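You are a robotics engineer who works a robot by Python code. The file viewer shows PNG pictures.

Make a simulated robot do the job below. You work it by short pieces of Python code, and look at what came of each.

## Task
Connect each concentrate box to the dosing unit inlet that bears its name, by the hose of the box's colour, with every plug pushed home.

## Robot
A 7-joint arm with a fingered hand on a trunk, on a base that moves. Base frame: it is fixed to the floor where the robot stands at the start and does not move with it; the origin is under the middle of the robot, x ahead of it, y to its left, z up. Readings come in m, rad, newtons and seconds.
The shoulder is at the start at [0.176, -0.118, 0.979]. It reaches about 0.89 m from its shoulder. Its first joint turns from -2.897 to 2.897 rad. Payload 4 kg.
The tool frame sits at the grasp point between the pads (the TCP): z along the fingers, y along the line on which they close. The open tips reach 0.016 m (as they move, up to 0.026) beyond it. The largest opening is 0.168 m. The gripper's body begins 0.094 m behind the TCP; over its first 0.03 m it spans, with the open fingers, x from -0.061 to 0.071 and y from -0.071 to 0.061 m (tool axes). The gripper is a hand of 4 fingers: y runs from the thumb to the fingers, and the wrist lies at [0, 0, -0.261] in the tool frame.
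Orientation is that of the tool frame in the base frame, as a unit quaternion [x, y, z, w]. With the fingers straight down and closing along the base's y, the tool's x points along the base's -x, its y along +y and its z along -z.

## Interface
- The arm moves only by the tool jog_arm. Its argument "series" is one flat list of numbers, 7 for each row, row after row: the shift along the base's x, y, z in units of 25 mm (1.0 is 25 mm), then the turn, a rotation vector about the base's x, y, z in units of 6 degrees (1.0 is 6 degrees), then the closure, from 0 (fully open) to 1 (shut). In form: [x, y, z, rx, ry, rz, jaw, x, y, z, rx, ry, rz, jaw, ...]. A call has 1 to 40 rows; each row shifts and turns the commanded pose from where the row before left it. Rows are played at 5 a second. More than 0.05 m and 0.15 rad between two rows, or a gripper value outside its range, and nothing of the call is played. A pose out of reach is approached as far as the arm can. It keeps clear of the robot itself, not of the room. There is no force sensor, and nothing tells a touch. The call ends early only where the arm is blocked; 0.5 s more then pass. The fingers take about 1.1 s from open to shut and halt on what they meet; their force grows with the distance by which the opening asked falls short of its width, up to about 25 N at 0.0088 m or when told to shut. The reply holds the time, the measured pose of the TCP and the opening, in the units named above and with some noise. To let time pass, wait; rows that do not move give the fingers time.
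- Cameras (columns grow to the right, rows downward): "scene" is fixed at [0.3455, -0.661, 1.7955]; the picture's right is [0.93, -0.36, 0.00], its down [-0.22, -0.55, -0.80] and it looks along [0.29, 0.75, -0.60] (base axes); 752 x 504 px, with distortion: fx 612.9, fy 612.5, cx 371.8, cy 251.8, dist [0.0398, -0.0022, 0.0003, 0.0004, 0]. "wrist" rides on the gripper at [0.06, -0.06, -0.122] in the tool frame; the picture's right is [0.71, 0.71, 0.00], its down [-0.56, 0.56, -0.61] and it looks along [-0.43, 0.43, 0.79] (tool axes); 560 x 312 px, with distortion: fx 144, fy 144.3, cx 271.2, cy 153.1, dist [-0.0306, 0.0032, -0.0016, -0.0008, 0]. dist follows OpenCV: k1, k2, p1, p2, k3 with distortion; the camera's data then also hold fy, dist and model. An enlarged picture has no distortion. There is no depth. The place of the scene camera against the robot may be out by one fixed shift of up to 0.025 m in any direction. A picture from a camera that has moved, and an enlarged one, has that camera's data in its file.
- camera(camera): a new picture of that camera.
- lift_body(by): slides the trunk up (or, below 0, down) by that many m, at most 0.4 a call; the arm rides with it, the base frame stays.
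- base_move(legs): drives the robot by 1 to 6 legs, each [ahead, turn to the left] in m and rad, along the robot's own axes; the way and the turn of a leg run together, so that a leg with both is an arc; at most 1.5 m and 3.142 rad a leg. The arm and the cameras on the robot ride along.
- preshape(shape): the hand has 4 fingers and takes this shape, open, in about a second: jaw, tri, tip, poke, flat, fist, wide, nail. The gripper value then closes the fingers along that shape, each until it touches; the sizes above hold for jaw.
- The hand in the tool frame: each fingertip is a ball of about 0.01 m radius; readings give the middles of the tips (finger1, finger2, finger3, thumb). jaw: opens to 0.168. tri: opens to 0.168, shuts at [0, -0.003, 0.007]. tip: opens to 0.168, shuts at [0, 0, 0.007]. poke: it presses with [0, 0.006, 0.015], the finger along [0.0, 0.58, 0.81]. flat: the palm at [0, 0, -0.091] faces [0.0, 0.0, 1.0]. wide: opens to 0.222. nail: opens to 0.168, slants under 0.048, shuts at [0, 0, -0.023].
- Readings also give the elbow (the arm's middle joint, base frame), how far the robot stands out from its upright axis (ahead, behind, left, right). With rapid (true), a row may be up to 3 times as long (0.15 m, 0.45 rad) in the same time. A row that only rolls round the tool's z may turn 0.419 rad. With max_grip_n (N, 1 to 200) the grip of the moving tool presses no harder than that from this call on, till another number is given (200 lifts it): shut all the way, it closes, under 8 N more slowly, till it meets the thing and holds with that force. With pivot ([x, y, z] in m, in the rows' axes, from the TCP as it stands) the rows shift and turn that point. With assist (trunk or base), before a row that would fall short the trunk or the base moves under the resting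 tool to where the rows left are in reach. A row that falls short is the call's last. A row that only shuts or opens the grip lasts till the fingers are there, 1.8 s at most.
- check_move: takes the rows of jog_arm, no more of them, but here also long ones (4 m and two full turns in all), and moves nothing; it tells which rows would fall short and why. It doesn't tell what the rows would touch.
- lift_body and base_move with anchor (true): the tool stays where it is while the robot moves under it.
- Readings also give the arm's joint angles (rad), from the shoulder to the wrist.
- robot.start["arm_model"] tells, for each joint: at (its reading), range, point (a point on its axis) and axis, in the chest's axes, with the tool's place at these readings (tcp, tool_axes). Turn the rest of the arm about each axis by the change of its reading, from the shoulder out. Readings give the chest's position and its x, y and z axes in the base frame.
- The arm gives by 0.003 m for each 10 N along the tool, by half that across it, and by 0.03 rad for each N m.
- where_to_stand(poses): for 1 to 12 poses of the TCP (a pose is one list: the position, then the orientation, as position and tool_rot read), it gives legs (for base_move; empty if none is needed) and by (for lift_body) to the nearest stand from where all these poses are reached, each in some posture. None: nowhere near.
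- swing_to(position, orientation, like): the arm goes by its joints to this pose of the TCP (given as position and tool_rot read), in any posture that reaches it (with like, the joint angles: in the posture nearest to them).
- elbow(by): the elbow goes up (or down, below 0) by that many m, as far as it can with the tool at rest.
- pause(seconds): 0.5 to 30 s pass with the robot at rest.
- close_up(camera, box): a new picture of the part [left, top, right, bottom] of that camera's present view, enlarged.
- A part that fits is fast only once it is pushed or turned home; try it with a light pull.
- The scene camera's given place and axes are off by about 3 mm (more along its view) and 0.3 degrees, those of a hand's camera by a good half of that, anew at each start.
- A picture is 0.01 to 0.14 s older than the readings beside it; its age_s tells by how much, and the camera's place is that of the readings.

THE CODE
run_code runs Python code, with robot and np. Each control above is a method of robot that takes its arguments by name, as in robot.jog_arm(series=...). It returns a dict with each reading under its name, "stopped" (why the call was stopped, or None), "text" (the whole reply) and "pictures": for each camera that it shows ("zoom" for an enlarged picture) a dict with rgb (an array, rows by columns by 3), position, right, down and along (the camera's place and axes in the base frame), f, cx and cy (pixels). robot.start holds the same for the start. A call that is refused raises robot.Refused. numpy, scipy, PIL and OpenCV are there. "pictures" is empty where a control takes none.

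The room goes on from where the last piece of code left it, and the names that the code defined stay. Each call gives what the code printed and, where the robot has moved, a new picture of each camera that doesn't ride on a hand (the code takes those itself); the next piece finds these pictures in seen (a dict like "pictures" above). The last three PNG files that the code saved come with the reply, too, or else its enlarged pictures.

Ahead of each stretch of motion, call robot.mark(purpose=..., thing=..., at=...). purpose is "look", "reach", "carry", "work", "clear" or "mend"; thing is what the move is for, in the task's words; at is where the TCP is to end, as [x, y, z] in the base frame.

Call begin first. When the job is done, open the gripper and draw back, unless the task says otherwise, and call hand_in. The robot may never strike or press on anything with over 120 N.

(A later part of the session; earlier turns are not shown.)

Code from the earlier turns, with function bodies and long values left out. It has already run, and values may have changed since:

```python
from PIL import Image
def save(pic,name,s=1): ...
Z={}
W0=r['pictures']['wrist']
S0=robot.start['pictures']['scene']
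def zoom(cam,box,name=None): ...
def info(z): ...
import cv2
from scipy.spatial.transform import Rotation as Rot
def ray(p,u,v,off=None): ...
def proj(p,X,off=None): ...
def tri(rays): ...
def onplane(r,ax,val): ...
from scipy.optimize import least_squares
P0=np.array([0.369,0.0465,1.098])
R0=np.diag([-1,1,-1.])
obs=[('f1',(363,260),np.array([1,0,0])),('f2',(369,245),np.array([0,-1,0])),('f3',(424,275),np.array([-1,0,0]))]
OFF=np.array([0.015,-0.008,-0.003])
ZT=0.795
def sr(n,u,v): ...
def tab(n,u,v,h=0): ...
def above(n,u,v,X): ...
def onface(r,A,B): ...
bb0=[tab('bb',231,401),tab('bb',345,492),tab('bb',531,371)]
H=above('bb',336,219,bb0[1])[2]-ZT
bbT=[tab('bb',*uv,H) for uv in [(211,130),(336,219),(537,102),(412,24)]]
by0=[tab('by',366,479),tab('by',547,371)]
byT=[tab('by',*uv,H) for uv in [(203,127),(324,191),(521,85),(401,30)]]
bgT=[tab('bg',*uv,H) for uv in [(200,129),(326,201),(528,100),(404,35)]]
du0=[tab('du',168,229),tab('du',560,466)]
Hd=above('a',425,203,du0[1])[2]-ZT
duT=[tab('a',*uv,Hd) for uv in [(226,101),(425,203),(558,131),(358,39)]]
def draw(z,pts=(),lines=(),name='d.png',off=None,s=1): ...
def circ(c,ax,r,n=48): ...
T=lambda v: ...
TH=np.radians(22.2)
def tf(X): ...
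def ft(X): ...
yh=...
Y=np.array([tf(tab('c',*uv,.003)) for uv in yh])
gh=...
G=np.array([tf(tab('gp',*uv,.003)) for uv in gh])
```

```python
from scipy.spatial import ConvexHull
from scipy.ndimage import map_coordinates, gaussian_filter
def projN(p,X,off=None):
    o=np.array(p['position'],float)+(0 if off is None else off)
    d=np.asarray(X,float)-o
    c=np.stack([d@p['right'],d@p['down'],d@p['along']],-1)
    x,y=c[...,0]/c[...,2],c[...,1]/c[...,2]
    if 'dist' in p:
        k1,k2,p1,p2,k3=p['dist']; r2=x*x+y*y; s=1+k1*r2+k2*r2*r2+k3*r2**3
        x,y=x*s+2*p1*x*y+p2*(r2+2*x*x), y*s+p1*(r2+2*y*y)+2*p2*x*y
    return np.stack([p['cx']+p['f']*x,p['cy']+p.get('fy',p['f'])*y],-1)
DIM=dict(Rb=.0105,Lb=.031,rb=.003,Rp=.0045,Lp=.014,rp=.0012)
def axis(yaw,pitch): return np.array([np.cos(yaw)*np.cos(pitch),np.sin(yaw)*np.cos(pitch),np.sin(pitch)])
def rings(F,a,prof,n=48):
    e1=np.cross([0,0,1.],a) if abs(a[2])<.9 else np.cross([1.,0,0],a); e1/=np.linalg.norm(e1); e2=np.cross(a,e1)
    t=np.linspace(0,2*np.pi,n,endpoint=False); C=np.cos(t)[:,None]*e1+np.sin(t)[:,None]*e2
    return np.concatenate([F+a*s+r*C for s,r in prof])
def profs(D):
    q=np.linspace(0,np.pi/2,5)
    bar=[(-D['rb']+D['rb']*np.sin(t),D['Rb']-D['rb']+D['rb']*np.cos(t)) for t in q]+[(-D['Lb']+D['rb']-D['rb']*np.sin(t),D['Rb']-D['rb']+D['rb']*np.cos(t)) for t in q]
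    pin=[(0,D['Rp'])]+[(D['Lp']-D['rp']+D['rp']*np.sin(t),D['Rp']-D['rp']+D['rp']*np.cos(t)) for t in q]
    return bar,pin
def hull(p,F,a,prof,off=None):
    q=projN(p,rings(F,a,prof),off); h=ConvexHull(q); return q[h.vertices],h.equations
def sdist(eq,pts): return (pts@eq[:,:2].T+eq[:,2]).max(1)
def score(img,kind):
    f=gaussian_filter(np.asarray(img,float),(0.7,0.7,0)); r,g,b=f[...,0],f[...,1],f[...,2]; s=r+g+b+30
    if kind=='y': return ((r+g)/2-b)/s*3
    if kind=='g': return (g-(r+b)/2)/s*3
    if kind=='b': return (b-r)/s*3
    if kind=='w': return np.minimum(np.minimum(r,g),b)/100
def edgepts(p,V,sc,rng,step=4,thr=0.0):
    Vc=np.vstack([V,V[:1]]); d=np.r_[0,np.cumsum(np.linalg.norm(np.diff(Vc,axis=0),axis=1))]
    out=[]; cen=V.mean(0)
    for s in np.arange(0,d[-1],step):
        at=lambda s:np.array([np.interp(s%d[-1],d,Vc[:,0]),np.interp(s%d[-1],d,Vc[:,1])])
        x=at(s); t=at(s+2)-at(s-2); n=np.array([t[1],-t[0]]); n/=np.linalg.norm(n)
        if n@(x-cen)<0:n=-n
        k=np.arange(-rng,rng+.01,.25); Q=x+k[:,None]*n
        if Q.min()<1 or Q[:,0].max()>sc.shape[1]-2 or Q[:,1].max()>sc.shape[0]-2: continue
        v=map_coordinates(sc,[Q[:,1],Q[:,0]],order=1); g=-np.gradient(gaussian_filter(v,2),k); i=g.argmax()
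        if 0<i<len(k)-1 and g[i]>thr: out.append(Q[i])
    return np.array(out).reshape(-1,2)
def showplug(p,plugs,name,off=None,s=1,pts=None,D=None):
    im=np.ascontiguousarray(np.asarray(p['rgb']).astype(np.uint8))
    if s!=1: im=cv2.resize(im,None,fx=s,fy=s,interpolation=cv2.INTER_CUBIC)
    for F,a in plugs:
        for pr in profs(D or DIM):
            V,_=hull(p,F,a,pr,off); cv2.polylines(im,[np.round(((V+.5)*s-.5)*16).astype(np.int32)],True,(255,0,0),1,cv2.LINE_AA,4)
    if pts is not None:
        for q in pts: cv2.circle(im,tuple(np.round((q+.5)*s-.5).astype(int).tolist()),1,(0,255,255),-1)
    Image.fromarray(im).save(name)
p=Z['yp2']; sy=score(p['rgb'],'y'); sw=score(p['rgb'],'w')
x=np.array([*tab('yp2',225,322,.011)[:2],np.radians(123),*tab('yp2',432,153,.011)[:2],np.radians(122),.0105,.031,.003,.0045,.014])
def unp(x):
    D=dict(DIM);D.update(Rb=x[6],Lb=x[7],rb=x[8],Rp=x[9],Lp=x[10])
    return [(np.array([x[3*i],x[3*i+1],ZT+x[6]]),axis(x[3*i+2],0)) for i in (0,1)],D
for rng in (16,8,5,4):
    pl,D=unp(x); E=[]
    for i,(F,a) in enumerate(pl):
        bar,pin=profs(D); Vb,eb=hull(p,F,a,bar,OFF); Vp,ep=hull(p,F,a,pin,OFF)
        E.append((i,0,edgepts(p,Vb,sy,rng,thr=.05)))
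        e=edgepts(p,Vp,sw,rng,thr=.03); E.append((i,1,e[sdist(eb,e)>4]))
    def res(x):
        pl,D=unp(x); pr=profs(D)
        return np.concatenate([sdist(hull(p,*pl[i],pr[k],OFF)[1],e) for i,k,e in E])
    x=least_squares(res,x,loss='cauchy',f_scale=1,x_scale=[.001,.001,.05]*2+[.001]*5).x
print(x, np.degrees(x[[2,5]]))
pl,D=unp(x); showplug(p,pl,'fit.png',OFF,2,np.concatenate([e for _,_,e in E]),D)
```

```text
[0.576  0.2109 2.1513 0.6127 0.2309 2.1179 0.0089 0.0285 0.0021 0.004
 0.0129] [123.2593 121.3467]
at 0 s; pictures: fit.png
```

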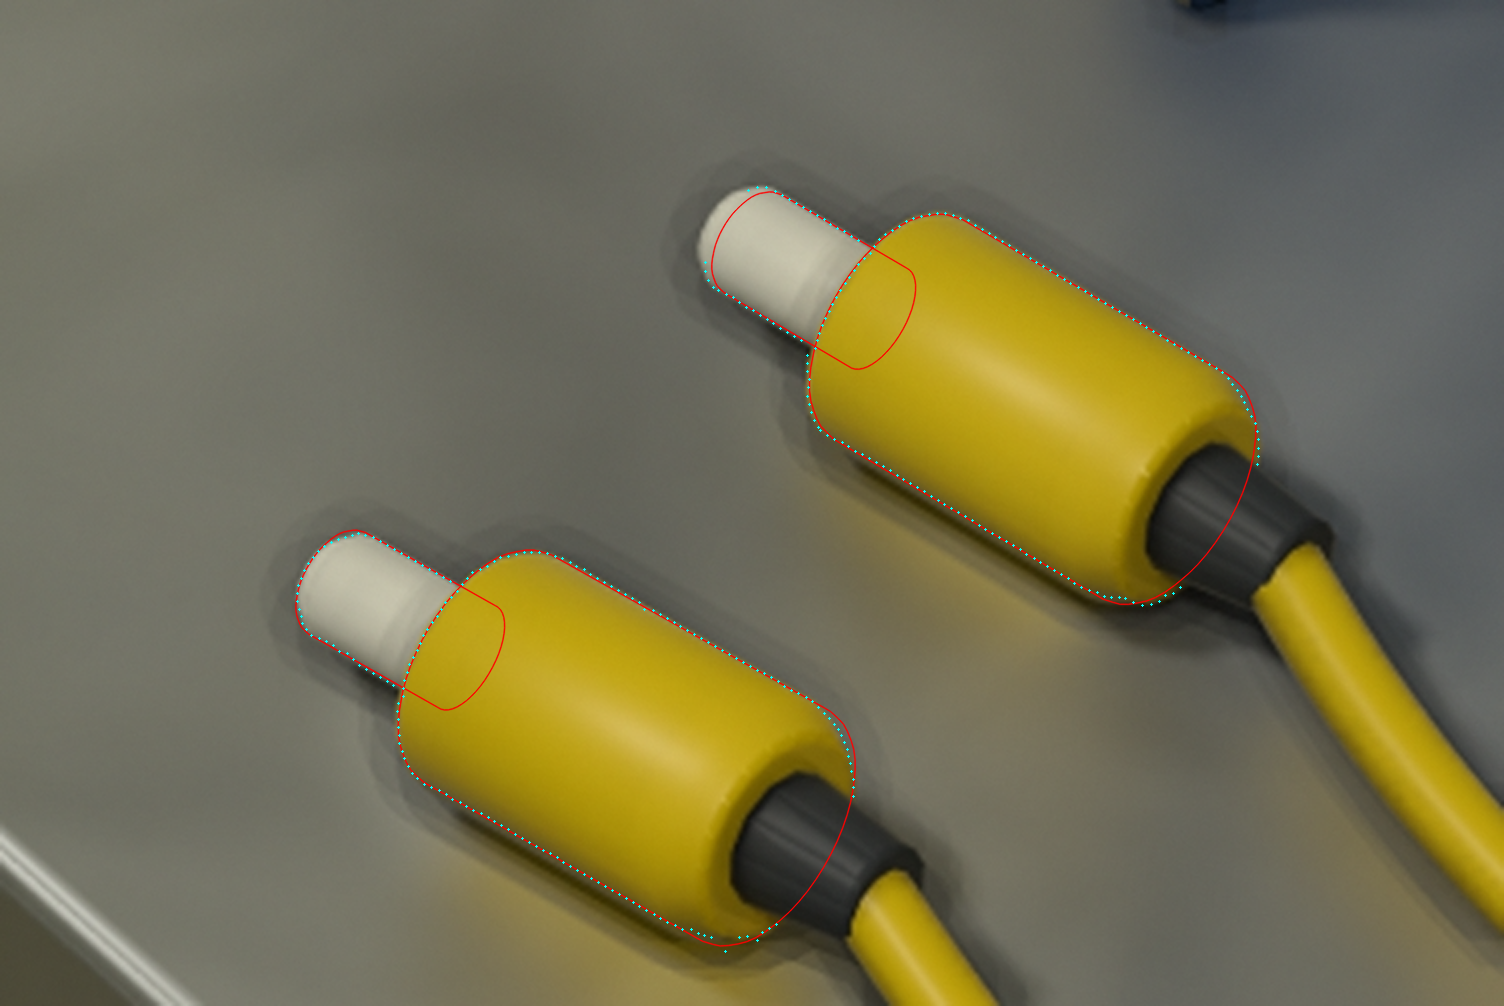

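```python
DIM.update(Rb=.009,Lb=.028,rb=.0021,Rp=.004,Lp=.0138)
AM=robot.start['arm_model']
def fk(q,chest=np.zeros(3),head=0.):
    Rr=np.eye(3);t=np.zeros(3);pts=[]
    for i in range(7):
        pt=np.array(AM['point'][i]);ax=np.array(AM['axis'][i]);ax=ax/np.linalg.norm(ax)
        pts.append(Rr@pt+t)
        Ri=Rot.from_rotvec(ax*(q[i]-AM['at'][i])).as_matrix()
        t=Rr@(pt-Ri@pt)+t;Rr=Rr@Ri
    Rh=Rot.from_euler('z',head).as_matrix()
    return Rh@(Rr@np.array(AM['tcp'])+t)+chest, Rh@Rr@np.array(AM['tool_axes']).T, np.array(pts)@Rh.T+chest
# grip frame: fwd = diagonal between finger2 and finger3, camera behind
FW=np.array([-1,1,0])/np.sqrt(2); UP=np.array([0,0,-1.]); LF=np.cross(UP,FW)
GT=np.stack([FW,LF,UP],1)   # grip axes in tool frame
def Rtool(yaw,tilt,roll=0):
    return (Rot.from_euler('z',yaw)*Rot.from_euler('y',-tilt)*Rot.from_euler('x',roll)).as_matrix()@GT.T
print(Rtool(np.radians(45),0), LF)
def ik(P,Rt,chest,head,q0,q1=None):
    lo,hi=np.array(AM['range']).T
    def res(q):
        p,R,_=fk(q,chest,head)
        r=[*(p-P)*100,*Rot.from_matrix(R@Rt.T).as_rotvec()*20,*(q-q0)*.01]
        if q1 is not None: r.append((q[0]-q1)*.3)
        return r
    s=least_squares(res,np.clip(q0,lo+.01,hi-.01),bounds=(lo,hi)); return s.x,np.linalg.norm(s.fun[:6])
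tg=dict(b2=(.775,.235,.812,-63),b1=(.738,.215,.812,-63),Gbox=(.62,.05,.843,0),Gin=(1.018,.106,.843,0),Fin=(1.018,.172,.843,0),Lin=(1.018,.04,.843,0),
  g2=(.95,-.04,.812,100),g1=(.907,-.04,.812,100),Fbox=(.80,.297,.843,0),y1=(.62,-.06,.812,100),y2=(.66,-.06,.812,100),Lbox=(.64,.44,.843,6))
ch=ft([.31,.16,1.0588]); q0=np.array(AM['at']);q0[4]=0
poses=[]
for n,(u,v,z,y) in tg.items():
    Pp=ft([u,v,z]);Rt=Rtool(TH+np.radians(y),np.radians(5.5))
    q,e=ik(Pp,Rt,ch,TH,q0); print(n,q.round(2),round(e,3),tf(fk(q,ch,TH)[2][1]).round(2),tf(fk(q,ch,TH)[2][3]).round(2))
    poses.append([*Pp,*Rot.from_matrix(Rt).as_quat()])
print(robot.where_to_stand(poses=[list(map(float,p)) for p in poses])['text'])
print(onplane(ray(W0,502,20),2,0),onplane(ray(W0,530,48),2,0),onplane(ray(W0,492,52),2,0),onplane(ray(W0,400,140),2,0),onplane(ray(W0,55,10),2,0))
```

```text
[[-1. -0.  0.]
 [-0.  1.  0.]
 [ 0.  0. -1.]] [0.7071 0.7071 0.    ]
b2 [ 0.8  -1.49  0.47  2.02  0.12  0.67  0.93] 0.0 [0.49 0.04 0.98] [0.6  0.14 1.28]
b1 [ 0.88 -1.59  0.39  2.15  0.11  0.62  0.96] 0.0 [0.48 0.03 0.98] [0.58 0.12 1.29]
Gbox [ 1.51 -1.77 -0.01  2.57  0.03  0.49 -0.54] 0.0 [ 0.38 -0.01  0.98] [0.41 0.   1.32]
Gin [ 0.66 -0.77  0.87  1.18  0.02  1.   -0.7 ] 0.0 [0.5  0.06 0.98] [0.72 0.08 1.2 ]
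Fin [ 0.58 -0.79  0.87  1.18  0.04  1.   -0.6 ] 0.0 [0.51 0.07 0.98] [0.73 0.12 1.2 ]
Lin [ 0.73 -0.71  0.89  1.14 -0.    1.02 -0.8 ] 0.0 [0.49 0.05 0.98] [0.72 0.04 1.2 ]
g2 [ 1.02 -0.82  0.97  1.1  -0.2   1.1  -2.55] 0.0 [0.46 0.02 0.98] [ 0.69 -0.03  1.18]
g1 [ 1.14 -0.95  0.86  1.32 -0.17  1.   -2.57] 0.0 [0.44 0.01 0.98] [ 0.66 -0.03  1.2 ]
Fbox [ 0.71 -1.45  0.44  1.92  0.08  0.71 -0.11] 0.0 [0.5  0.05 0.98] [0.6  0.15 1.28]
y1 [ 1.64 -1.32  0.27  2.36 -0.1   0.56 -2.8 ] 0.0 [ 0.36 -0.01  0.98] [ 0.46 -0.04  1.3 ]
y2 [ 1.58 -1.3   0.34  2.23 -0.1   0.61 -2.76] 0.0 [ 0.37 -0.01  0.98] [ 0.49 -0.04  1.29]
Lbox [ 0.5  -1.82  0.44  1.93  0.12  0.74  0.35] 0.0 [0.52 0.08 0.98] [0.55 0.22 1.28]
legs: [[0.0, 0.644], [0.375, 0.0], [0.0, -0.12]]
by: -0.1
[-0.8581  0.9545  0.    ] [-1.0107  1.3093  0.    ] [-0.8079  1.1435  0.    ] [-0.0729  1.4783  0.    ] [ 1.1436 -1.1038  0.    ]
at 0 s; pictures: scene
```

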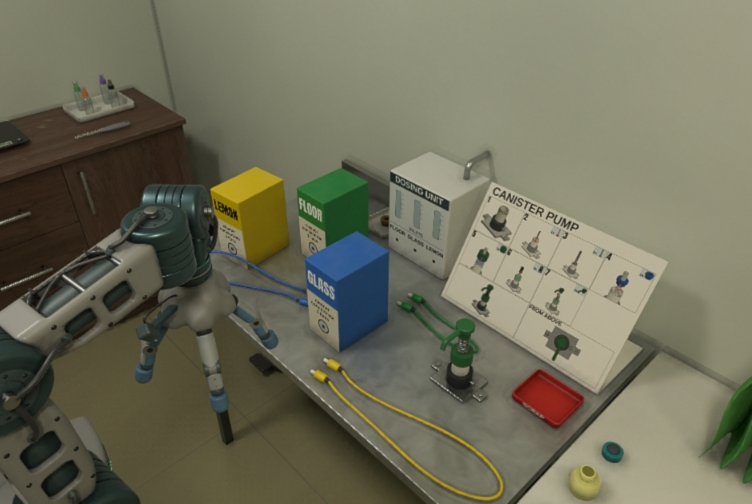

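```python
def arcs(legs,x=0.,y=0.,h=0.):
    for d,t in legs:
        c=d*np.sinc(t/2/np.pi); x+=c*np.cos(h+t/2); y+=c*np.sin(h+t/2); h+=t
    return np.array([x,y,h])
goal=np.array([*ft([.295,.12]),TH])
s=least_squares(lambda x:arcs([[.04,x[0]],[x[1],0],[.05,x[2]]])-goal,[.8,.25,-.4]); 
legs=[[.04,float(s.x[0])],[float(s.x[1]),0.],[.05,float(s.x[2])]]; print(legs)
robot.mark(purpose='reach',thing='plug of the blue hose',at=[float(v) for v in ft([.738,.215,.812])])
r=robot.base_move(legs=legs); print(r['text'])
```

```text
[[0.04, 0.8612360669258196], [0.2338706248457673, 0.0], [0.05, -0.47377297298307836]]
time_s: 5.4
position: [0.55, 0.4047, 1.0971]
tool_rot: [-0.195, 0.981, 0.0, 0.0]
finger_gap: 0.1681
shape: jaw
fingertips: [[0.0933, -0.0007, 0.0071], [-0.0004, 0.0925, 0.0068], [-0.0931, 0.0005, 0.007], [-0.0002, -0.0936, 0.0074]]
joint angles: [0.787, -1.309, -0.216, 1.789, -0.672, 1.569, -0.379]
elbow: [0.423, 0.1645, 1.3243]
trunk travel left (down, up): [-0.543, 0.047]
robot x, y, heading: [0.2244, 0.2209, 0.394]
stands out: [0.475, 0.259, 0.267, 0.267]
chest position: [0.2266, 0.2214, 1.0583]
chest axes: [[0.9241, 0.3822, 0.0001], [-0.3822, 0.9241, -0.0002], [-0.0002, 0.0001, 1.0]]
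at 5 s; pictures: scene
```

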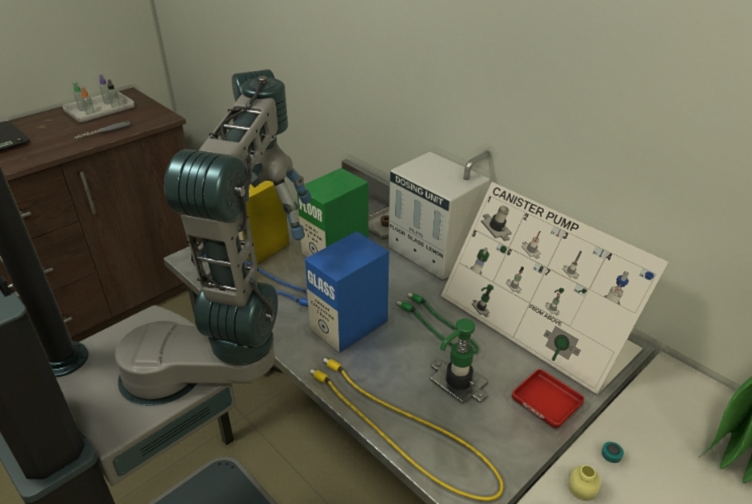

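```python
r=robot.camera(camera='wrist'); print(r.keys()); print(r['text'])
W1=r['pictures']['wrist']; save(W1,'w1.png',2); info(W1)
ps=[robot.camera(camera='wrist')['pictures']['wrist'] for i in range(4)]
for p in ps: print(p['position'],p['along'])
info(zoom('wrist',[190,90,370,200],'w1a'))
```

```text
dict_keys(['stopped', 'text', 'taken', 'pictures'])
taken
{'position': [0.517, 0.3259, 1.2186], 'right': [-0.924, 0.3825, 0.002], 'down': [0.3031, 0.7288, 0.6139], 'along': [0.2333, 0.5678, -0.7894], 'f': 144.0, 'cx': 271.2, 'cy': 153.1, 'fy': 144.3, 'dist': [-0.0306, 0.0032, -0.0016, -0.0008, 0.0], 'model': 'radial', 'age_s': 0.032} (312, 560, 3)
[0.517  0.3259 1.2186] [ 0.2333  0.5678 -0.7894]
[0.517  0.3259 1.2186] [ 0.2333  0.5678 -0.7894]
[0.517  0.3259 1.2186] [ 0.2333  0.5678 -0.7894]
[0.517  0.3259 1.2186] [ 0.2333  0.5678 -0.7894]
{'position': [0.517, 0.3259, 1.2186], 'right': [-0.924, 0.3825, 0.002], 'down': [0.3031, 0.7288, 0.6139], 'along': [0.2333, 0.5678, -0.7894], 'f': 401.5, 'cx': 254.0, 'cy': 178.3, 'age_s': 0.032} (312, 560, 3)
at 5 s; pictures: w1.png, w1a.png
```

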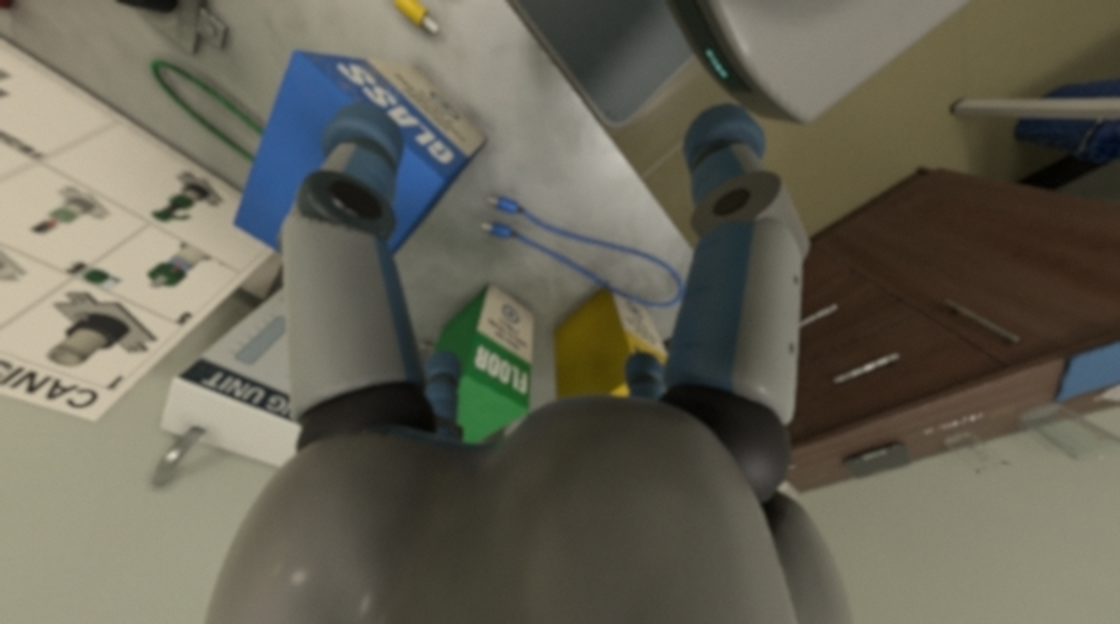

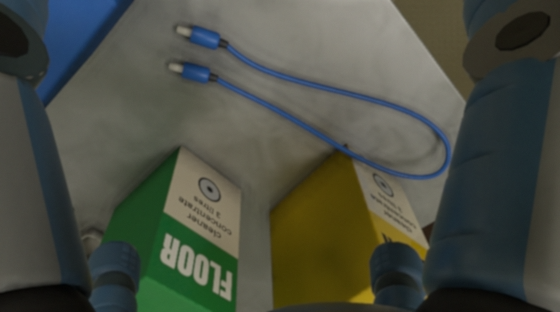

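```python
def zat(cam,ref,X,w,name=None,off=None):
    c=proj(ref,X,off); H,W=ref['rgb'].shape[:2]; h=w*H/W
    l=min(max(c[0]-w/2,0),W-w); t=min(max(c[1]-h/2,0),H-h)
    return zoom(cam,[l,t,l+w,t+h],name)
def mosaic(zs,name,cols=2,s=1):
    ims=[np.asarray(z['rgb'] if isinstance(z,dict) else z).astype(np.uint8) for z in zs]
    h=max(i.shape[0] for i in ims);w=max(i.shape[1] for i in ims);rows=-(-len(ims)//cols)
    M=np.zeros((h*rows,w*cols,3),np.uint8)
    for k,i in enumerate(ims): M[k//cols*h:k//cols*h+i.shape[0],k%cols*w:k%cols*w+i.shape[1]]=i
    im=Image.fromarray(M)
    if s!=1: im=im.resize((int(im.width*s),int(im.height*s)),Image.LANCZOS)
    im.save(name)
SK=dict(Gbox=np.array([0.6271,0.3116,0.8353]),Lbox=np.array([0.4932,0.6801,0.8362]),Fbox=np.array([0.6916,0.6044,0.8368]),
        Fin=np.array([0.914,0.5609,0.8363]),Gin=np.array([0.9391,0.4996,0.8358]),Lin=np.array([0.964,0.4385,0.8355]))
Z['w1p']=zat('wrist',W1,[.635,.452,.804],60)
Z['w1F']=zat('wrist',W1,SK['Fbox'],80)
Z['w1L']=zat('wrist',W1,SK['Lbox'],80)
Z['w1y']=zat('wrist',W1,[.6127,.2309,.804],80)
mosaic([Z[k] for k in('w1p','w1F','w1L','w1y')],'m.png',2,1.5)
for k in('w1p','w1F','w1L','w1y'): info(Z[k])
for k in ('Gbox','Fbox','Fin','Gin','Lin'): Z['s'+k]=zat('scene',S0,SK[k],60,off=OFF)
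mosaic([Z['s'+k] for k in ('Gbox','Fbox','Gin','Lin')],'m2.png',2,1)
```

```text
{'position': [0.517, 0.3259, 1.2186], 'right': [-0.924, 0.3825, 0.002], 'down': [0.3031, 0.7288, 0.6139], 'along': [0.2333, 0.5678, -0.7894], 'f': 1334.9, 'cx': 477.5, 'cy': 551.5, 'age_s': 0.032} (312, 560, 3)
{'position': [0.517, 0.3259, 1.2186], 'right': [-0.924, 0.3825, 0.002], 'down': [0.3031, 0.7288, 0.6139], 'along': [0.2333, 0.5678, -0.7894], 'f': 994.5, 'cx': 392.4, 'cy': 110.9, 'age_s': 0.032} (312, 560, 3)
{'position': [0.517, 0.3259, 1.2186], 'right': [-0.924, 0.3825, 0.002], 'down': [0.3031, 0.7288, 0.6139], 'along': [0.2333, 0.5678, -0.7894], 'f': 986.7, 'cx': -31.0, 'cy': 124.8, 'age_s': 0.032} (312, 560, 3)
{'position': [0.517, 0.3259, 1.2186], 'right': [-0.924, 0.3825, 0.002], 'down': [0.3031, 0.7288, 0.6139], 'along': [0.2333, 0.5678, -0.7894], 'f': 914.5, 'cx': 668.4, 'cy': 1006.1, 'age_s': 0.032} (312, 560, 3)
at 5 s; pictures: m.png, m2.png
```

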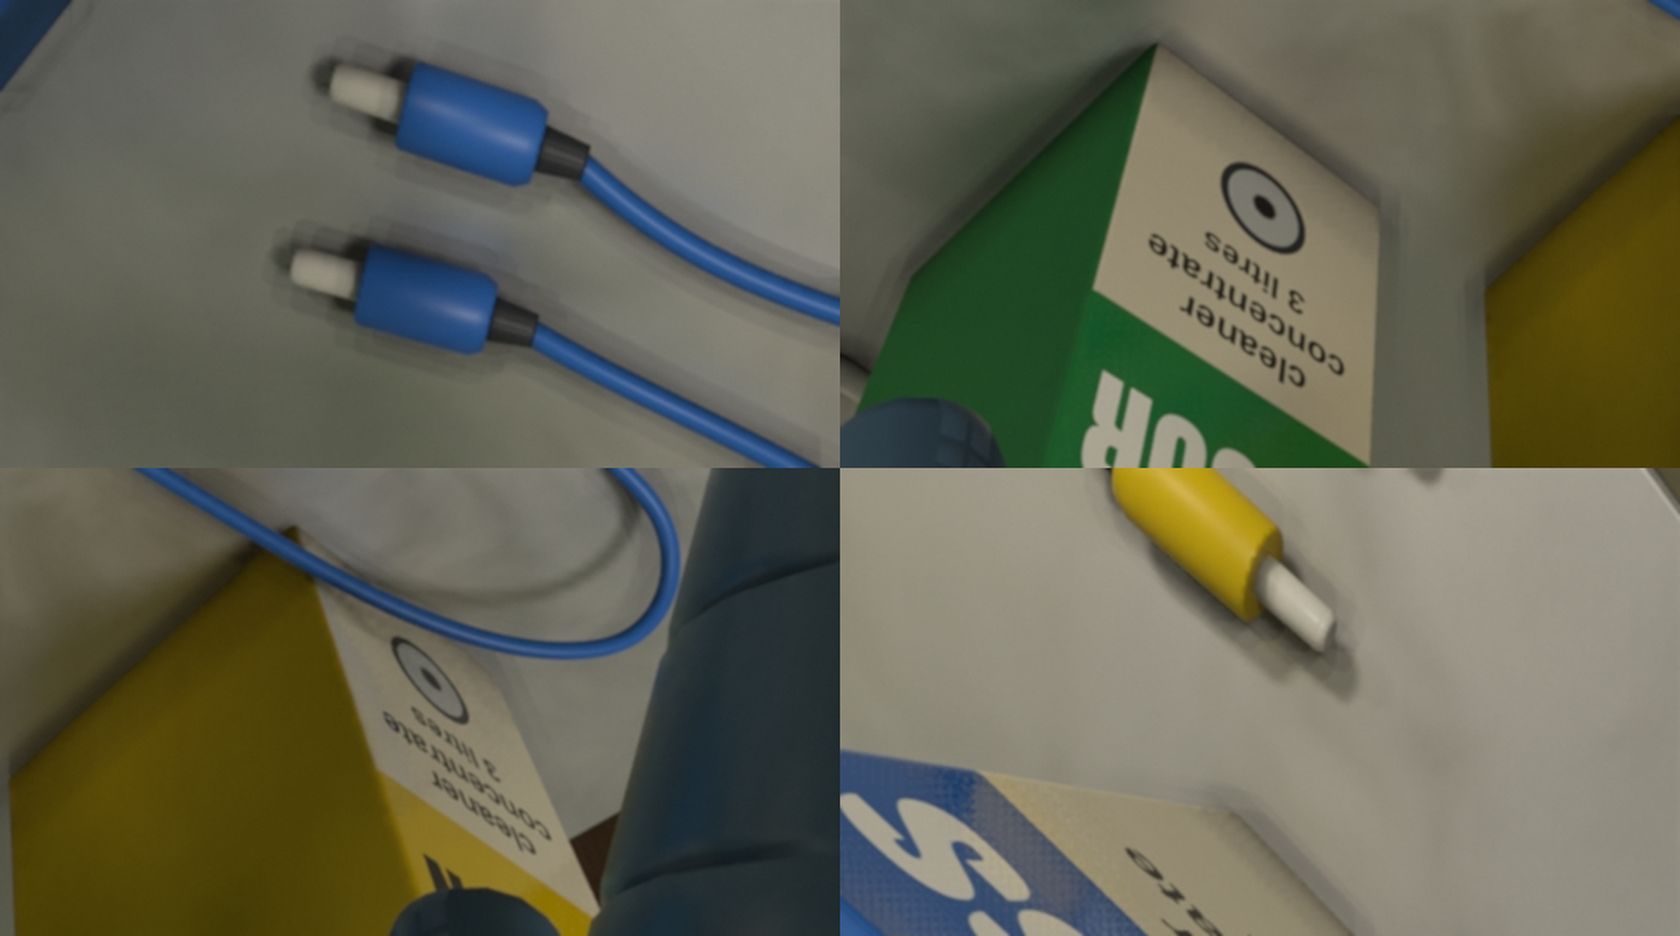

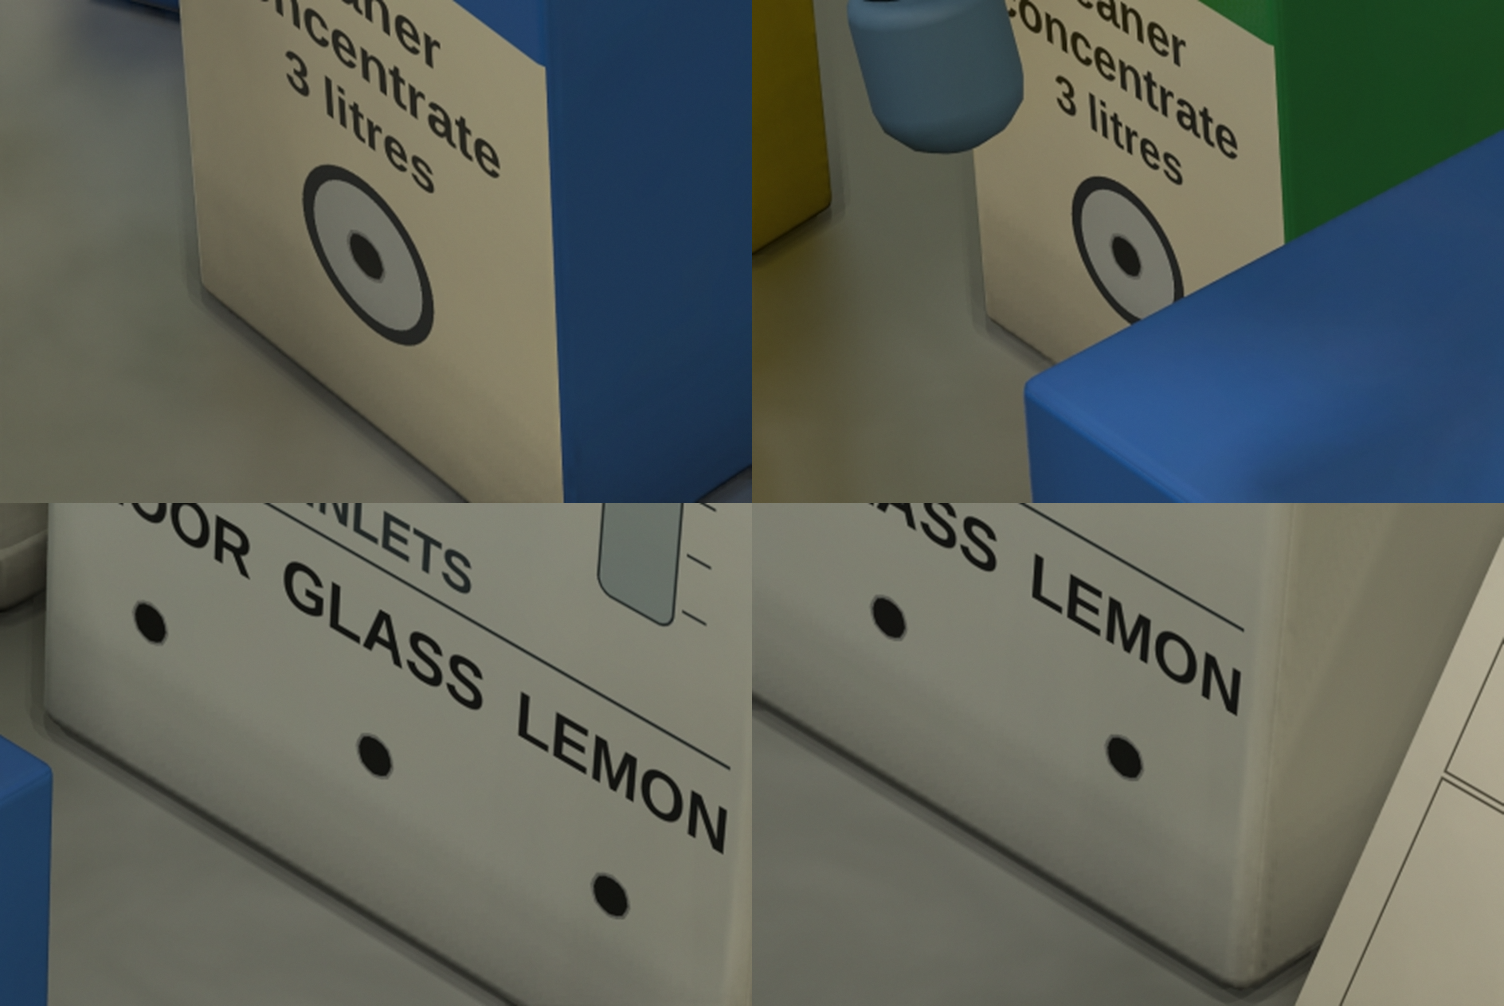

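```python
from scipy.ndimage import label
def blob(p,uv,rad):
    g=np.asarray(p['rgb'],float).mean(2); g=gaussian_filter(g,.6)
    yy,xx=np.mgrid[:g.shape[0],:g.shape[1]]; d=np.hypot(xx-uv[0],yy-uv[1])
    lo=np.percentile(g[d<rad*.4],15); hi=np.percentile(g[d<rad*1.8],75)
    m=(g<(lo+hi)/2)&(d<rad*2.2); L,n=label(m)
    i=np.argmin(np.where(m,d,1e9)); k=L.flat[i]; mm=L==k
    return np.array([xx[mm].mean(),yy[mm].mean()]),mm
OBS=[]
def ob(name,pic,stop,uv,sig=1.0): OBS.append((name,pic,stop,np.array(uv,float),sig))
def obs_disc(name,pic,stop,uv,rad):
    c,m=blob(pic,uv,rad); ob(name,pic,stop,c,.7); print(name,stop,c.round(1),m.sum())
obs_disc('Gbox',Z['sGbox'],'S',(367,256),22); obs_disc('Fbox',Z['sFbox'],'S',(374,256),20)
obs_disc('Fin',Z['sGin'],'S',(150,119),20);obs_disc('Gin',Z['sGin'],'S',(375,252),20);obs_disc('Lin',Z['sGin'],'S',(611,392),20)
obs_disc('Lbox',Z['bl'],'S',(182,82),9)
obs_disc('Gbox',Z['w0a'],0,(267,171),4)
obs_disc('Fbox',Z['w1F'],1,((1264-840)/1.5,207/1.5),8); obs_disc('Lbox',Z['w1L'],1,(430/1.5,(678-468)/1.5),7)
# bottom corners
ob('cBR',Z['yp'],'S',(464,110),2); ob('cBR',Z['w0a'],0,(216,122),1.2)
ob('cBL',Z['sGbox'],'S',(202,286),3); ob('cBL',Z['w0a'],0,(315,149),1.2); ob('cBL',Z['w1y'],1,((1232-840)/1.5,(808-468)/1.5),2)
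ob('cFL',Z['sFbox'],'S',(987-752,317),3); ob('cFL',Z['w1F'],1,((1380-840)/1.5,205/1.5),2)
ob('cFR',Z['w1F'],1,((1157-840)/1.5,43/1.5),1.5)
ob('cLR',Z['bl'],'S',(273,205),2); ob('cLR',Z['w1L'],1,(294/1.5,(526-468)/1.5),1.5)
ob('cLB',Z['bl'],'S',(519,56),2); ob('cLB',Z['w1L'],1,(10/1.5,(778-468)/1.5),2)
# label corners
ob('lF',Z['sFbox'],'S',(1274-752,45),2); ob('lF',Z['w1F'],1,((1093-840)/1.5,290/1.5),1.2)
ob('lG',Z['sGbox'],'S',(545,67),2); ob('lG',Z['w0a'],0,(207,233),1)
ob('lL',Z['by'],'S',(339,311),1.5); ob('lL',Z['w1L'],1,(380/1.5,(770-468)/1.5),1.5)
ob('cDR',Z['sLin'],'S',(1243-752,990-503),3)
CAL=dict(S=np.r_[OFF,0,0,0],W=np.zeros(6),stops={},pts={},zt=ZT,hs=.041)
def corr(p,stop,C=None):
    C=C or CAL; q=dict(p); A=np.stack([p['right'],p['down'],p['along']],1).astype(float); o=np.array(p['position'],float)
    U,_,Vt=np.linalg.svd(A); A=U@Vt
    if stop=='S': o=o+C['S'][:3]; A=Rot.from_rotvec(C['S'][3:]).as_matrix()@A
    else:
        e=C['stops'].get(stop,np.zeros(6)); Re=Rot.from_rotvec(e[3:]).as_matrix()
        piv=o+A@np.array([0,-0.007,0.148])   # about the TCP
        o=piv+Re@(o-piv)+e[:3]; A=Re@A
        o=o+A@C['W'][:3]; A=A@Rot.from_rotvec(C['W'][3:]).as_matrix()
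    q.update(position=o,right=A[:,0],down=A[:,1],along=A[:,2]); return q
def bundle(verbose=True):
    global CAL
    names=sorted({o[0] for o in OBS}); stops=sorted({o[2] for o in OBS if o[2]!='S'})
    X0=[]
    for n in names:
        if n in CAL['pts']: X0.append(CAL['pts'][n]); continue
        rs=[ray(corr(o[1],o[2]),*o[3]) for o in OBS if o[0]==n]
        X0.append(tri(rs)[0] if len(rs)>1 else onplane(rs[0],2,CAL['zt']+(0 if n[0]=='c' else .009 if n[0]=='p' else .041)))
    x0=np.r_[CAL['S'],CAL['W'],CAL['zt'],CAL['hs'],np.ravel([CAL['stops'].get(s,np.zeros(6)) for s in stops]),np.ravel(X0)]
    def un(x):
        k=14+6*len(stops)
        return dict(S=x[:6],W=x[6:12],zt=x[12],hs=x[13],stops={s:x[14+6*i:20+6*i] for i,s in enumerate(stops)},pts={n:x[k+3*i:k+3*i+3] for i,n in enumerate(names)})
    def res(x):
        C=un(x); r=[]; cache={}
        for n,p,s,uv,sg in OBS:
            if (id(p),s) not in cache: cache[id(p),s]=corr(p,s,C)
            r+=list((projN(cache[id(p),s],C['pts'][n])-uv)/np.hypot(sg,p['f']*2e-4))
        r+=list((C['S'][:3]-[.015,-.006,-.005])/[.004,.01,.01])+list(C['S'][3:]/.004)+list(C['W'][:3]/.0013)+list(C['W'][3:]/.0022)
        for s in stops: r+=list(C['stops'][s]/([.0007]*3+[.0015]*3))
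        for n in names:
            if n[0]=='c': r.append((C['pts'][n][2]-C['zt'])/.0007)
            elif n[0]=='p': r.append((C['pts'][n][2]-C['zt']-.009)/.0006)
            elif n in SK: r.append((C['pts'][n][2]-C['zt']-C['hs'])/.0004)
        for n,uv,d in obs:
            r+=list((projN(corr(Z[n],'S',C),P0+R0@(d*.0955+[0,0,.003]))-uv)/15)
        r.append((C['hs']-.041)/.003)
        return np.array(r)
    s=least_squares(res,x0,x_scale=.001,loss='soft_l1',f_scale=2); CAL=un(s.x)
    if verbose:
        cov=np.linalg.pinv(s.jac.T@s.jac); sd=np.sqrt(np.diag(cov))
        print('S',CAL['S'],'W',CAL['W'],'zt %.4f +- %.4f hs %.4f +- %.4f'%(CAL['zt'],sd[12],CAL['hs'],sd[13]),'cost',round(s.cost,1))
        for n in SK: print(n,CAL['pts'][n],tf(CAL['pts'][n]))
        print([(o[0],o[2],np.round(s.fun[2*i:2*i+2],1).tolist()) for i,o in enumerate(OBS) if np.abs(s.fun[2*i:2*i+2]).max()>2])
bundle()
print(CAL['pts'],CAL['stops'])
```

```text
Gbox S [365.8 256.1] 975
Fbox S [373.7 256.2] 780
Fin S [149.8 119.7] 906
Gin S [374.4 252.8] 974
Lin S [610.  392.6] 1046
Lbox S [181.2  82.5] 162
Gbox 0 [266.6 170.1] 45
Fbox 1 [282.6 137.6] 138
Lbox 1 [286.7 140.2] 73
S [ 0.0155  0.0036 -0.0406  0.0182 -0.0008  0.0002] W [ 0.0002  0.0012  0.     -0.0024 -0.0021  0.0054] zt 0.8236 +- 0.0043 hs 0.0353 +- 0.0020 cost 348.7
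Gbox [0.6152 0.2943 0.859 ] [0.6808 0.04   0.859 ]
Lbox [0.4897 0.6557 0.8588] [0.7012 0.4221 0.8588]
Fbox [0.6787 0.5828 0.8586] [0.8486 0.2832 0.8586]
Fin [0.8928 0.5397 0.8588] [1.0305 0.1624 0.8588]
Gin [0.916  0.4793 0.8588] [1.0292 0.0977 0.8588]
Lin [0.9391 0.419  0.8588] [1.0278 0.0331 0.8588]
[('Lbox', 'S', [2.9, -0.0]), ('cBR', 0, [-2.4, -0.1]), ('cBL', 'S', [0.8, 12.3]), ('cBL', 0, [-24.2, 1.0]), ('cBL', 1, [67.8, 0.9]), ('cLR', 'S', [0.8, -3.0])]
{'Fbox': array([0.6787, 0.5828, 0.8586]), 'Fin': array([0.8928, 0.5397, 0.8588]), 'Gbox': array([0.6152, 0.2943, 0.859 ]), 'Gin': array([0.916 , 0.4793, 0.8588]), 'Lbox': array([0.4897, 0.6557, 0.8588]), 'Lin': array([0.9391, 0.419 , 0.8588]), 'cBL': array([0.5833, 0.2836, 0.863 ]), 'cBR': array([0.6332, 0.2437, 0.8231]), 'cDR': array([0.9497, 0.3838, 0.8236]), 'cFL': array([0.6581, 0.622 , 0.8233]), 'cFR': array([0.6948, 0.5346, 0.8236]), 'cLB': array([0.6386, 0.6733, 0.8234]), 'cLR': array([0.5142, 0.6077, 0.8232]), 'lF': array([0.7007, 0.5405, 0.9302]), 'lG': array([0.6345, 0.2473, 0.9343]), 'lL': array([0.514 , 0.6142, 0.9326])} {0: array([ 0.0006, -0.0008, -0.0001, -0.0007, -0.0005, -0.0014]), 1: array([-0.0009,  0.0007,  0.0003,  0.0013,  0.0007, -0.0005])}
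at 5 s; pictures: none, as the robot has not moved
```

```python
OBS=[(('cBR',)+o[1:]) if (o[0]=='cBL' and o[2]==1) else o for o in OBS]
CAL=dict(S=np.r_[OFF,0,0,0],W=np.zeros(6),stops={},pts={},zt=ZT,hs=.041)
bundle(); print(CAL['pts'],CAL['stops'])
def fitplug(views,F,yaw,kind,zfix=None,pitch=0.,fitpitch=False,rngs=(14,7,4,3),name=None,prior=None,D=None,masks=None):
    D=D or DIM; pr=profs(D)
    SC=[(score(p['rgb'],kind),score(p['rgb'],'w')) for p in views]
    x=np.r_[F,yaw,pitch]
    for rng in rngs:
        E=[]
        for j,(p,(sb,sw)) in enumerate(zip(views,SC)):
            a=axis(x[3],x[4]); Vb,eb=hull(p,x[:3],a,pr[0]); Vp,ep=hull(p,x[:3],a,pr[1])
            e=edgepts(p,Vb,sb,rng,3,.03)
            if masks and masks[j] is not None and len(e): e=e[masks[j](e)]
            E.append((j,0,e))
            e=edgepts(p,Vp,sw,rng,2,.03)
            if len(e): e=e[sdist(eb,e)>3]
            E.append((j,1,e))
        def res(x):
            a=axis(x[3],x[4]); r=[sdist(hull(views[j],x[:3],a,pr[k])[1],e) for j,k,e in E if len(e)]
            return np.concatenate(r)
        def full(x):
            r=res(x); r=np.sign(r)*np.sqrt(np.log1p((r/.8)**2))*.8
            ex=[]
            if zfix is not None: ex.append((x[2]-zfix)/.00005)
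            if not fitpitch: ex.append((x[4]-pitch)/.0005)
            if prior: ex+=list(prior(x))
            return np.r_[r,ex]
        x=least_squares(full,x,x_scale=[.001]*3+[.05]*2).x
    if name:
        ims=[]
        for j,p in enumerate(views):
            showplug(p,[(x[:3],axis(x[3],x[4]))],name,None,2,np.concatenate([e for jj,k,e in E if jj==j]),D); ims.append(np.array(Image.open(name)))
        mosaic(ims,name,min(2,len(ims)))
    r=res(x)
    return x,float(np.median(np.abs(r))),len(r)
v=corr(Z['w1p'],1); zt=CAL['zt']
PL={}
for n,(f,b) in dict(b1=((405,103),(540,143)),b2=((362,283),(492,315))).items():
    A=onplane(ray(v,f[0]/1.5,f[1]/1.5),2,zt+.009);B=onplane(ray(v,b[0]/1.5,b[1]/1.5),2,zt+.009)
    x,m,k=fitplug([v],A,np.arctan2(*(A-B)[[1,0]]),'b',zfix=zt+.009,name=n+'.png'); PL[n]=x
    print(n,x[:3],tf(x[:3]),np.degrees(x[3]),m,k)
    x,m,k=fitplug([v],x[:3],x[3],'b',rngs=(3,3)); print(' free z',x,m)
```

```text
S [ 0.0152  0.0036 -0.0136 -0.0007 -0.0004  0.0007] W [-0.0011 -0.0007 -0.      0.0016 -0.0007 -0.0004] zt 0.8031 +- 0.0020 hs 0.0429 +- 0.0012 cost 5.8
Gbox [0.6202 0.3001 0.846 ] [0.6876 0.0435 0.846 ]
Lbox [0.4895 0.66   0.846 ] [0.7026 0.4261 0.846 ]
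Fbox [0.6835 0.5871 0.846 ] [0.8547 0.2853 0.846 ]
Fin [0.9014 0.5448 0.846 ] [1.0405 0.1639 0.846 ]
Gin [0.9258 0.4847 0.846 ] [1.0404 0.099  0.846 ]
Lin [0.9502 0.4246 0.846 ] [1.0402 0.0341 0.846 ]
[]
{'Fbox': array([0.6835, 0.5871, 0.846 ]), 'Fin': array([0.9014, 0.5448, 0.846 ]), 'Gbox': array([0.6202, 0.3001, 0.846 ]), 'Gin': array([0.9258, 0.4847, 0.846 ]), 'Lbox': array([0.4895, 0.66  , 0.846 ]), 'Lin': array([0.9502, 0.4246, 0.846 ]), 'cBL': array([0.6017, 0.3474, 0.8031]), 'cBR': array([0.6408, 0.2537, 0.8031]), 'cDR': array([0.9657, 0.3962, 0.8031]), 'cFL': array([0.6641, 0.6332, 0.8032]), 'cFR': array([0.7041, 0.5409, 0.8031]), 'cLB': array([0.6439, 0.6854, 0.803 ]), 'cLR': array([0.5152, 0.6162, 0.8031]), 'lF': array([0.7045, 0.5414, 0.923 ]), 'lG': array([0.6401, 0.2535, 0.9235]), 'lL': array([0.5144, 0.616 , 0.9241])} {0: array([-0.0001, -0.0004, -0.0005, -0.0008,  0.0007, -0.0004]), 1: array([ 0.0002,  0.0002,  0.0004,  0.0004, -0.0003,  0.0005])}
b1 [0.6258 0.4228 0.8121] [0.7391 0.155  0.8121] -40.13164699332134 1.1351713109427237 157
 free z [ 0.6306  0.4271  0.7942 -0.7139  0.    ] 0.4059148252958842
b2 [0.6519 0.4526 0.8121] [0.7746 0.1728 0.8121] -39.59162904011158 0.7841267398347753 147
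 free z [ 0.6576  0.4581  0.7947 -0.6815  0.    ] 0.3216009136926772
at 5 s; pictures: b1.png, b2.png
```

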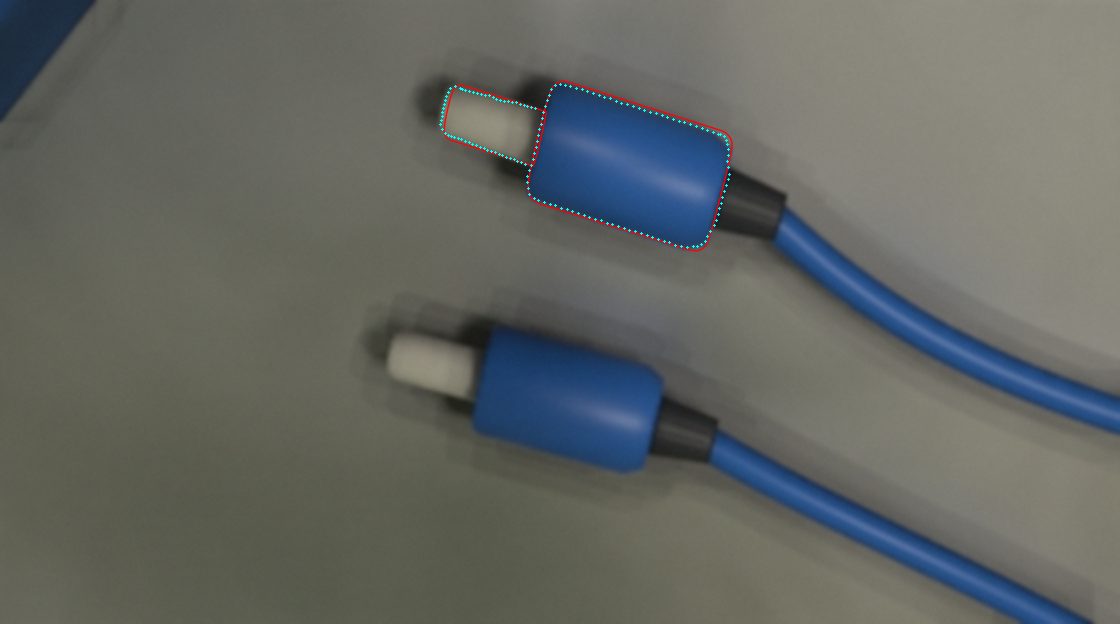

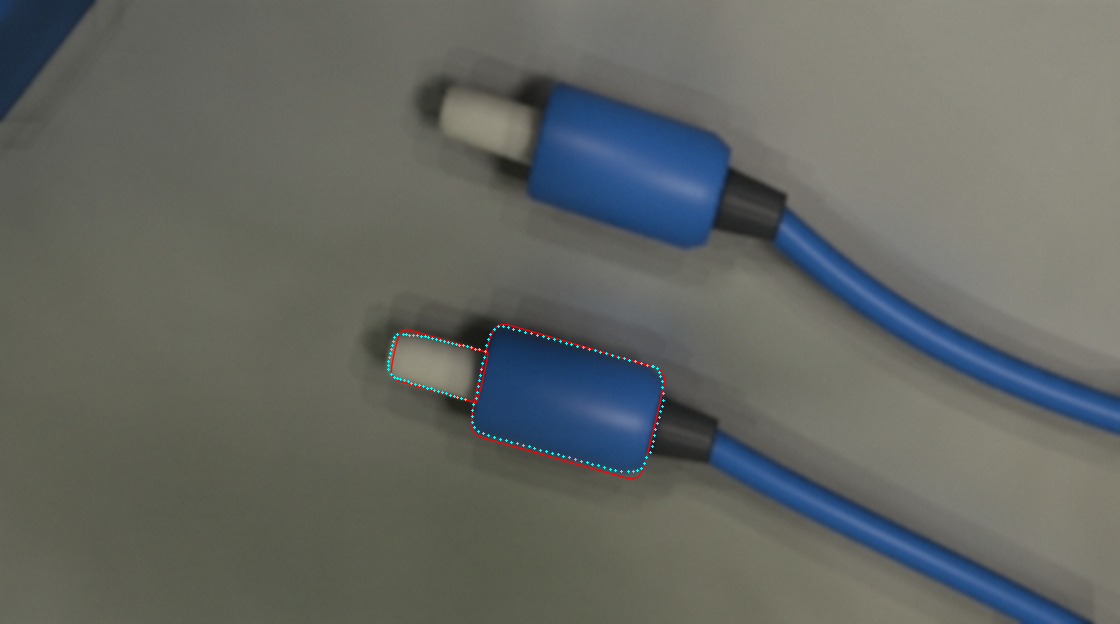

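```python
DIM.update(Rb=.0087,Lb=.0278,Rp=.0039,Lp=.0137)
from scipy.interpolate import PchipInterpolator
LAST=dict(position=[0.55,0.4047,1.0971],tool_rot=[-0.195,0.981,0,0])
CMD=dict(P=np.array([0.550,0.4047,1.0975]),R=Rtool(np.radians(45)+.393,0),c=0.)
STOP=1; LOG=[]
def ypr(Rt):
    e=Rot.from_matrix(Rt@GT).as_euler('ZYX'); return np.array([e[0],-e[1],e[2]])
def plan(way,v=.03,w=.125,nmin=2,ease=True):
    # way: list of (P,yaw,tilt,closure[,roll]); smooth path from the commanded pose
    y0=ypr(CMD['R']); K=[np.r_[CMD['P'],y0[0],y0[1],CMD['c'],y0[2]]]+[np.r_[q[0],q[1],q[2],q[3],(q[4] if len(q)>4 else 0)] for q in way]; K=np.array(K)
    seg=np.maximum(np.linalg.norm(np.diff(K[:,:3],axis=0),axis=1)/v,np.linalg.norm(np.diff(K[:,3:5],axis=0),axis=1)/w)+1e-3
    s=np.r_[0,np.cumsum(seg)]; f=PchipInterpolator(s,K) if len(K)>2 else (lambda t:K[0]+np.outer(t/s[-1],K[1]-K[0]))
    ss=np.linspace(0,s[-1],400); Q=f(ss)
    d=np.r_[0,np.cumsum(np.maximum(np.linalg.norm(np.diff(Q[:,:3],axis=0),axis=1)/v,np.linalg.norm(np.diff(Q[:,3:5],axis=0),axis=1)/w)+1e-9)]
    n=max(nmin,int(np.ceil(d[-1]+(1.5 if ease else 0)))); wts=np.ones(n)
    if ease and n>=5: wts[0]=.5;wts[-1]=.3;wts[-2]=.7
    t=np.interp(np.cumsum(wts)/wts.sum()*d[-1],d,ss); Q=f(t)
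    return [(q[:3],Rtool(q[3],q[4],q[6]),float(np.clip(q[5],0,1))) for q in Q]
def rows(path):
    P,R=CMD['P'],CMD['R']; out=[]
    for p,r,c in path:
        out+=[*((p-P)/.025),*(Rot.from_matrix(r@R.T).as_rotvec()/np.radians(6)),c]; P,R=p,r
    return [float(x) for x in out]
def play(path,**kw):
    global LAST,STOP
    r=robot.jog_arm(series=rows(path),**kw); LAST=r; STOP+=1
    CMD.update(P=path[-1][0].copy(),R=path[-1][1].copy(),c=path[-1][2])
    Pm=np.array(r['position']);Rm=Rot.from_quat(r['tool_rot']).as_matrix()
    LOG.append((STOP,CMD['P'].copy(),CMD['R'].copy(),Pm,Rm,r))
    print('stop',STOP,'t',r['time_s'],'stopped',r['stopped'],'pos',Pm,'err mm',((Pm-CMD['P'])*1000).round(1),'rot err',Rot.from_matrix(Rm@CMD['R'].T).as_rotvec().round(4),'gap',r['finger_gap'])
    print('  q',r['joint angles'],'chest',r['chest position'],'tips',r['fingertips'])
    return r
def check(path):
    r=robot.check_move(series=rows(path)); print(len(path),'rows:',r['text'])
def clos(gap): return 1-gap/.168
TILT=np.radians(5.5)
x=PL['b1']; a=axis(x[3],0); lf=axis(x[3]+np.pi/2,0)
G=x[:3]-.0407*a-.002*lf; G[2]=zt+.026
print(G,tf(G))
c0=clos(.044)
mid=G+[0,0,.19]; mid[:2]=CMD['P'][:2]*.25+G[:2]*.75
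path=plan([(mid,np.radians(10),TILT*.5,c0),(G+[0,0,.05],x[3],TILT,c0)],v=.025)
check(path)
```

```text
[0.5934 0.4475 0.8291] [0.7184 0.1901 0.8291]
17 rows: every row is in reach
fingertips at the last pose, as now bent (base frame): [[0.586, 0.54, 0.866], [0.687, 0.456, 0.878], [0.602, 0.355, 0.878], [0.502, 0.44, 0.866]]
at 5 s; pictures: scene
```

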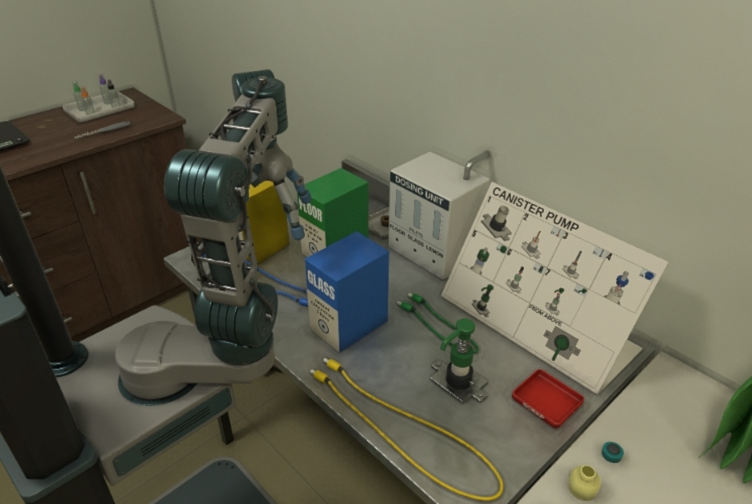

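```python
robot.mark(purpose='reach',thing='plug of the blue hose',at=[float(v) for v in G])
r=play(path)
W=robot.camera(camera='wrist')['pictures']['wrist']; save(W,'w.png',2); WS={STOP:W}
Z['w2p']=zat('wrist',W,PL['b1'][:3]-.012*a,130); save(Z['w2p'],'z.png',2)
```

```text
stop 2 t 9.2 stopped None pos [0.5925 0.4488 0.8781] err mm [-0.9  1.3 -1. ] rot err [ 0.0012  0.0014 -0.0014] gap 0.0436
  q [-0.562, 0.506, -0.168, 2.56, 0.115, 0.705, 0.29] chest [0.2266, 0.2214, 1.0582] tips [[0.0321, -0.0005, 0.0069], [0.0, 0.0323, 0.0074], [-0.0319, -0.0001, 0.0068], [-0.0006, -0.0308, 0.0073]]
at 9 s; pictures: scene, w.png, z.png
```

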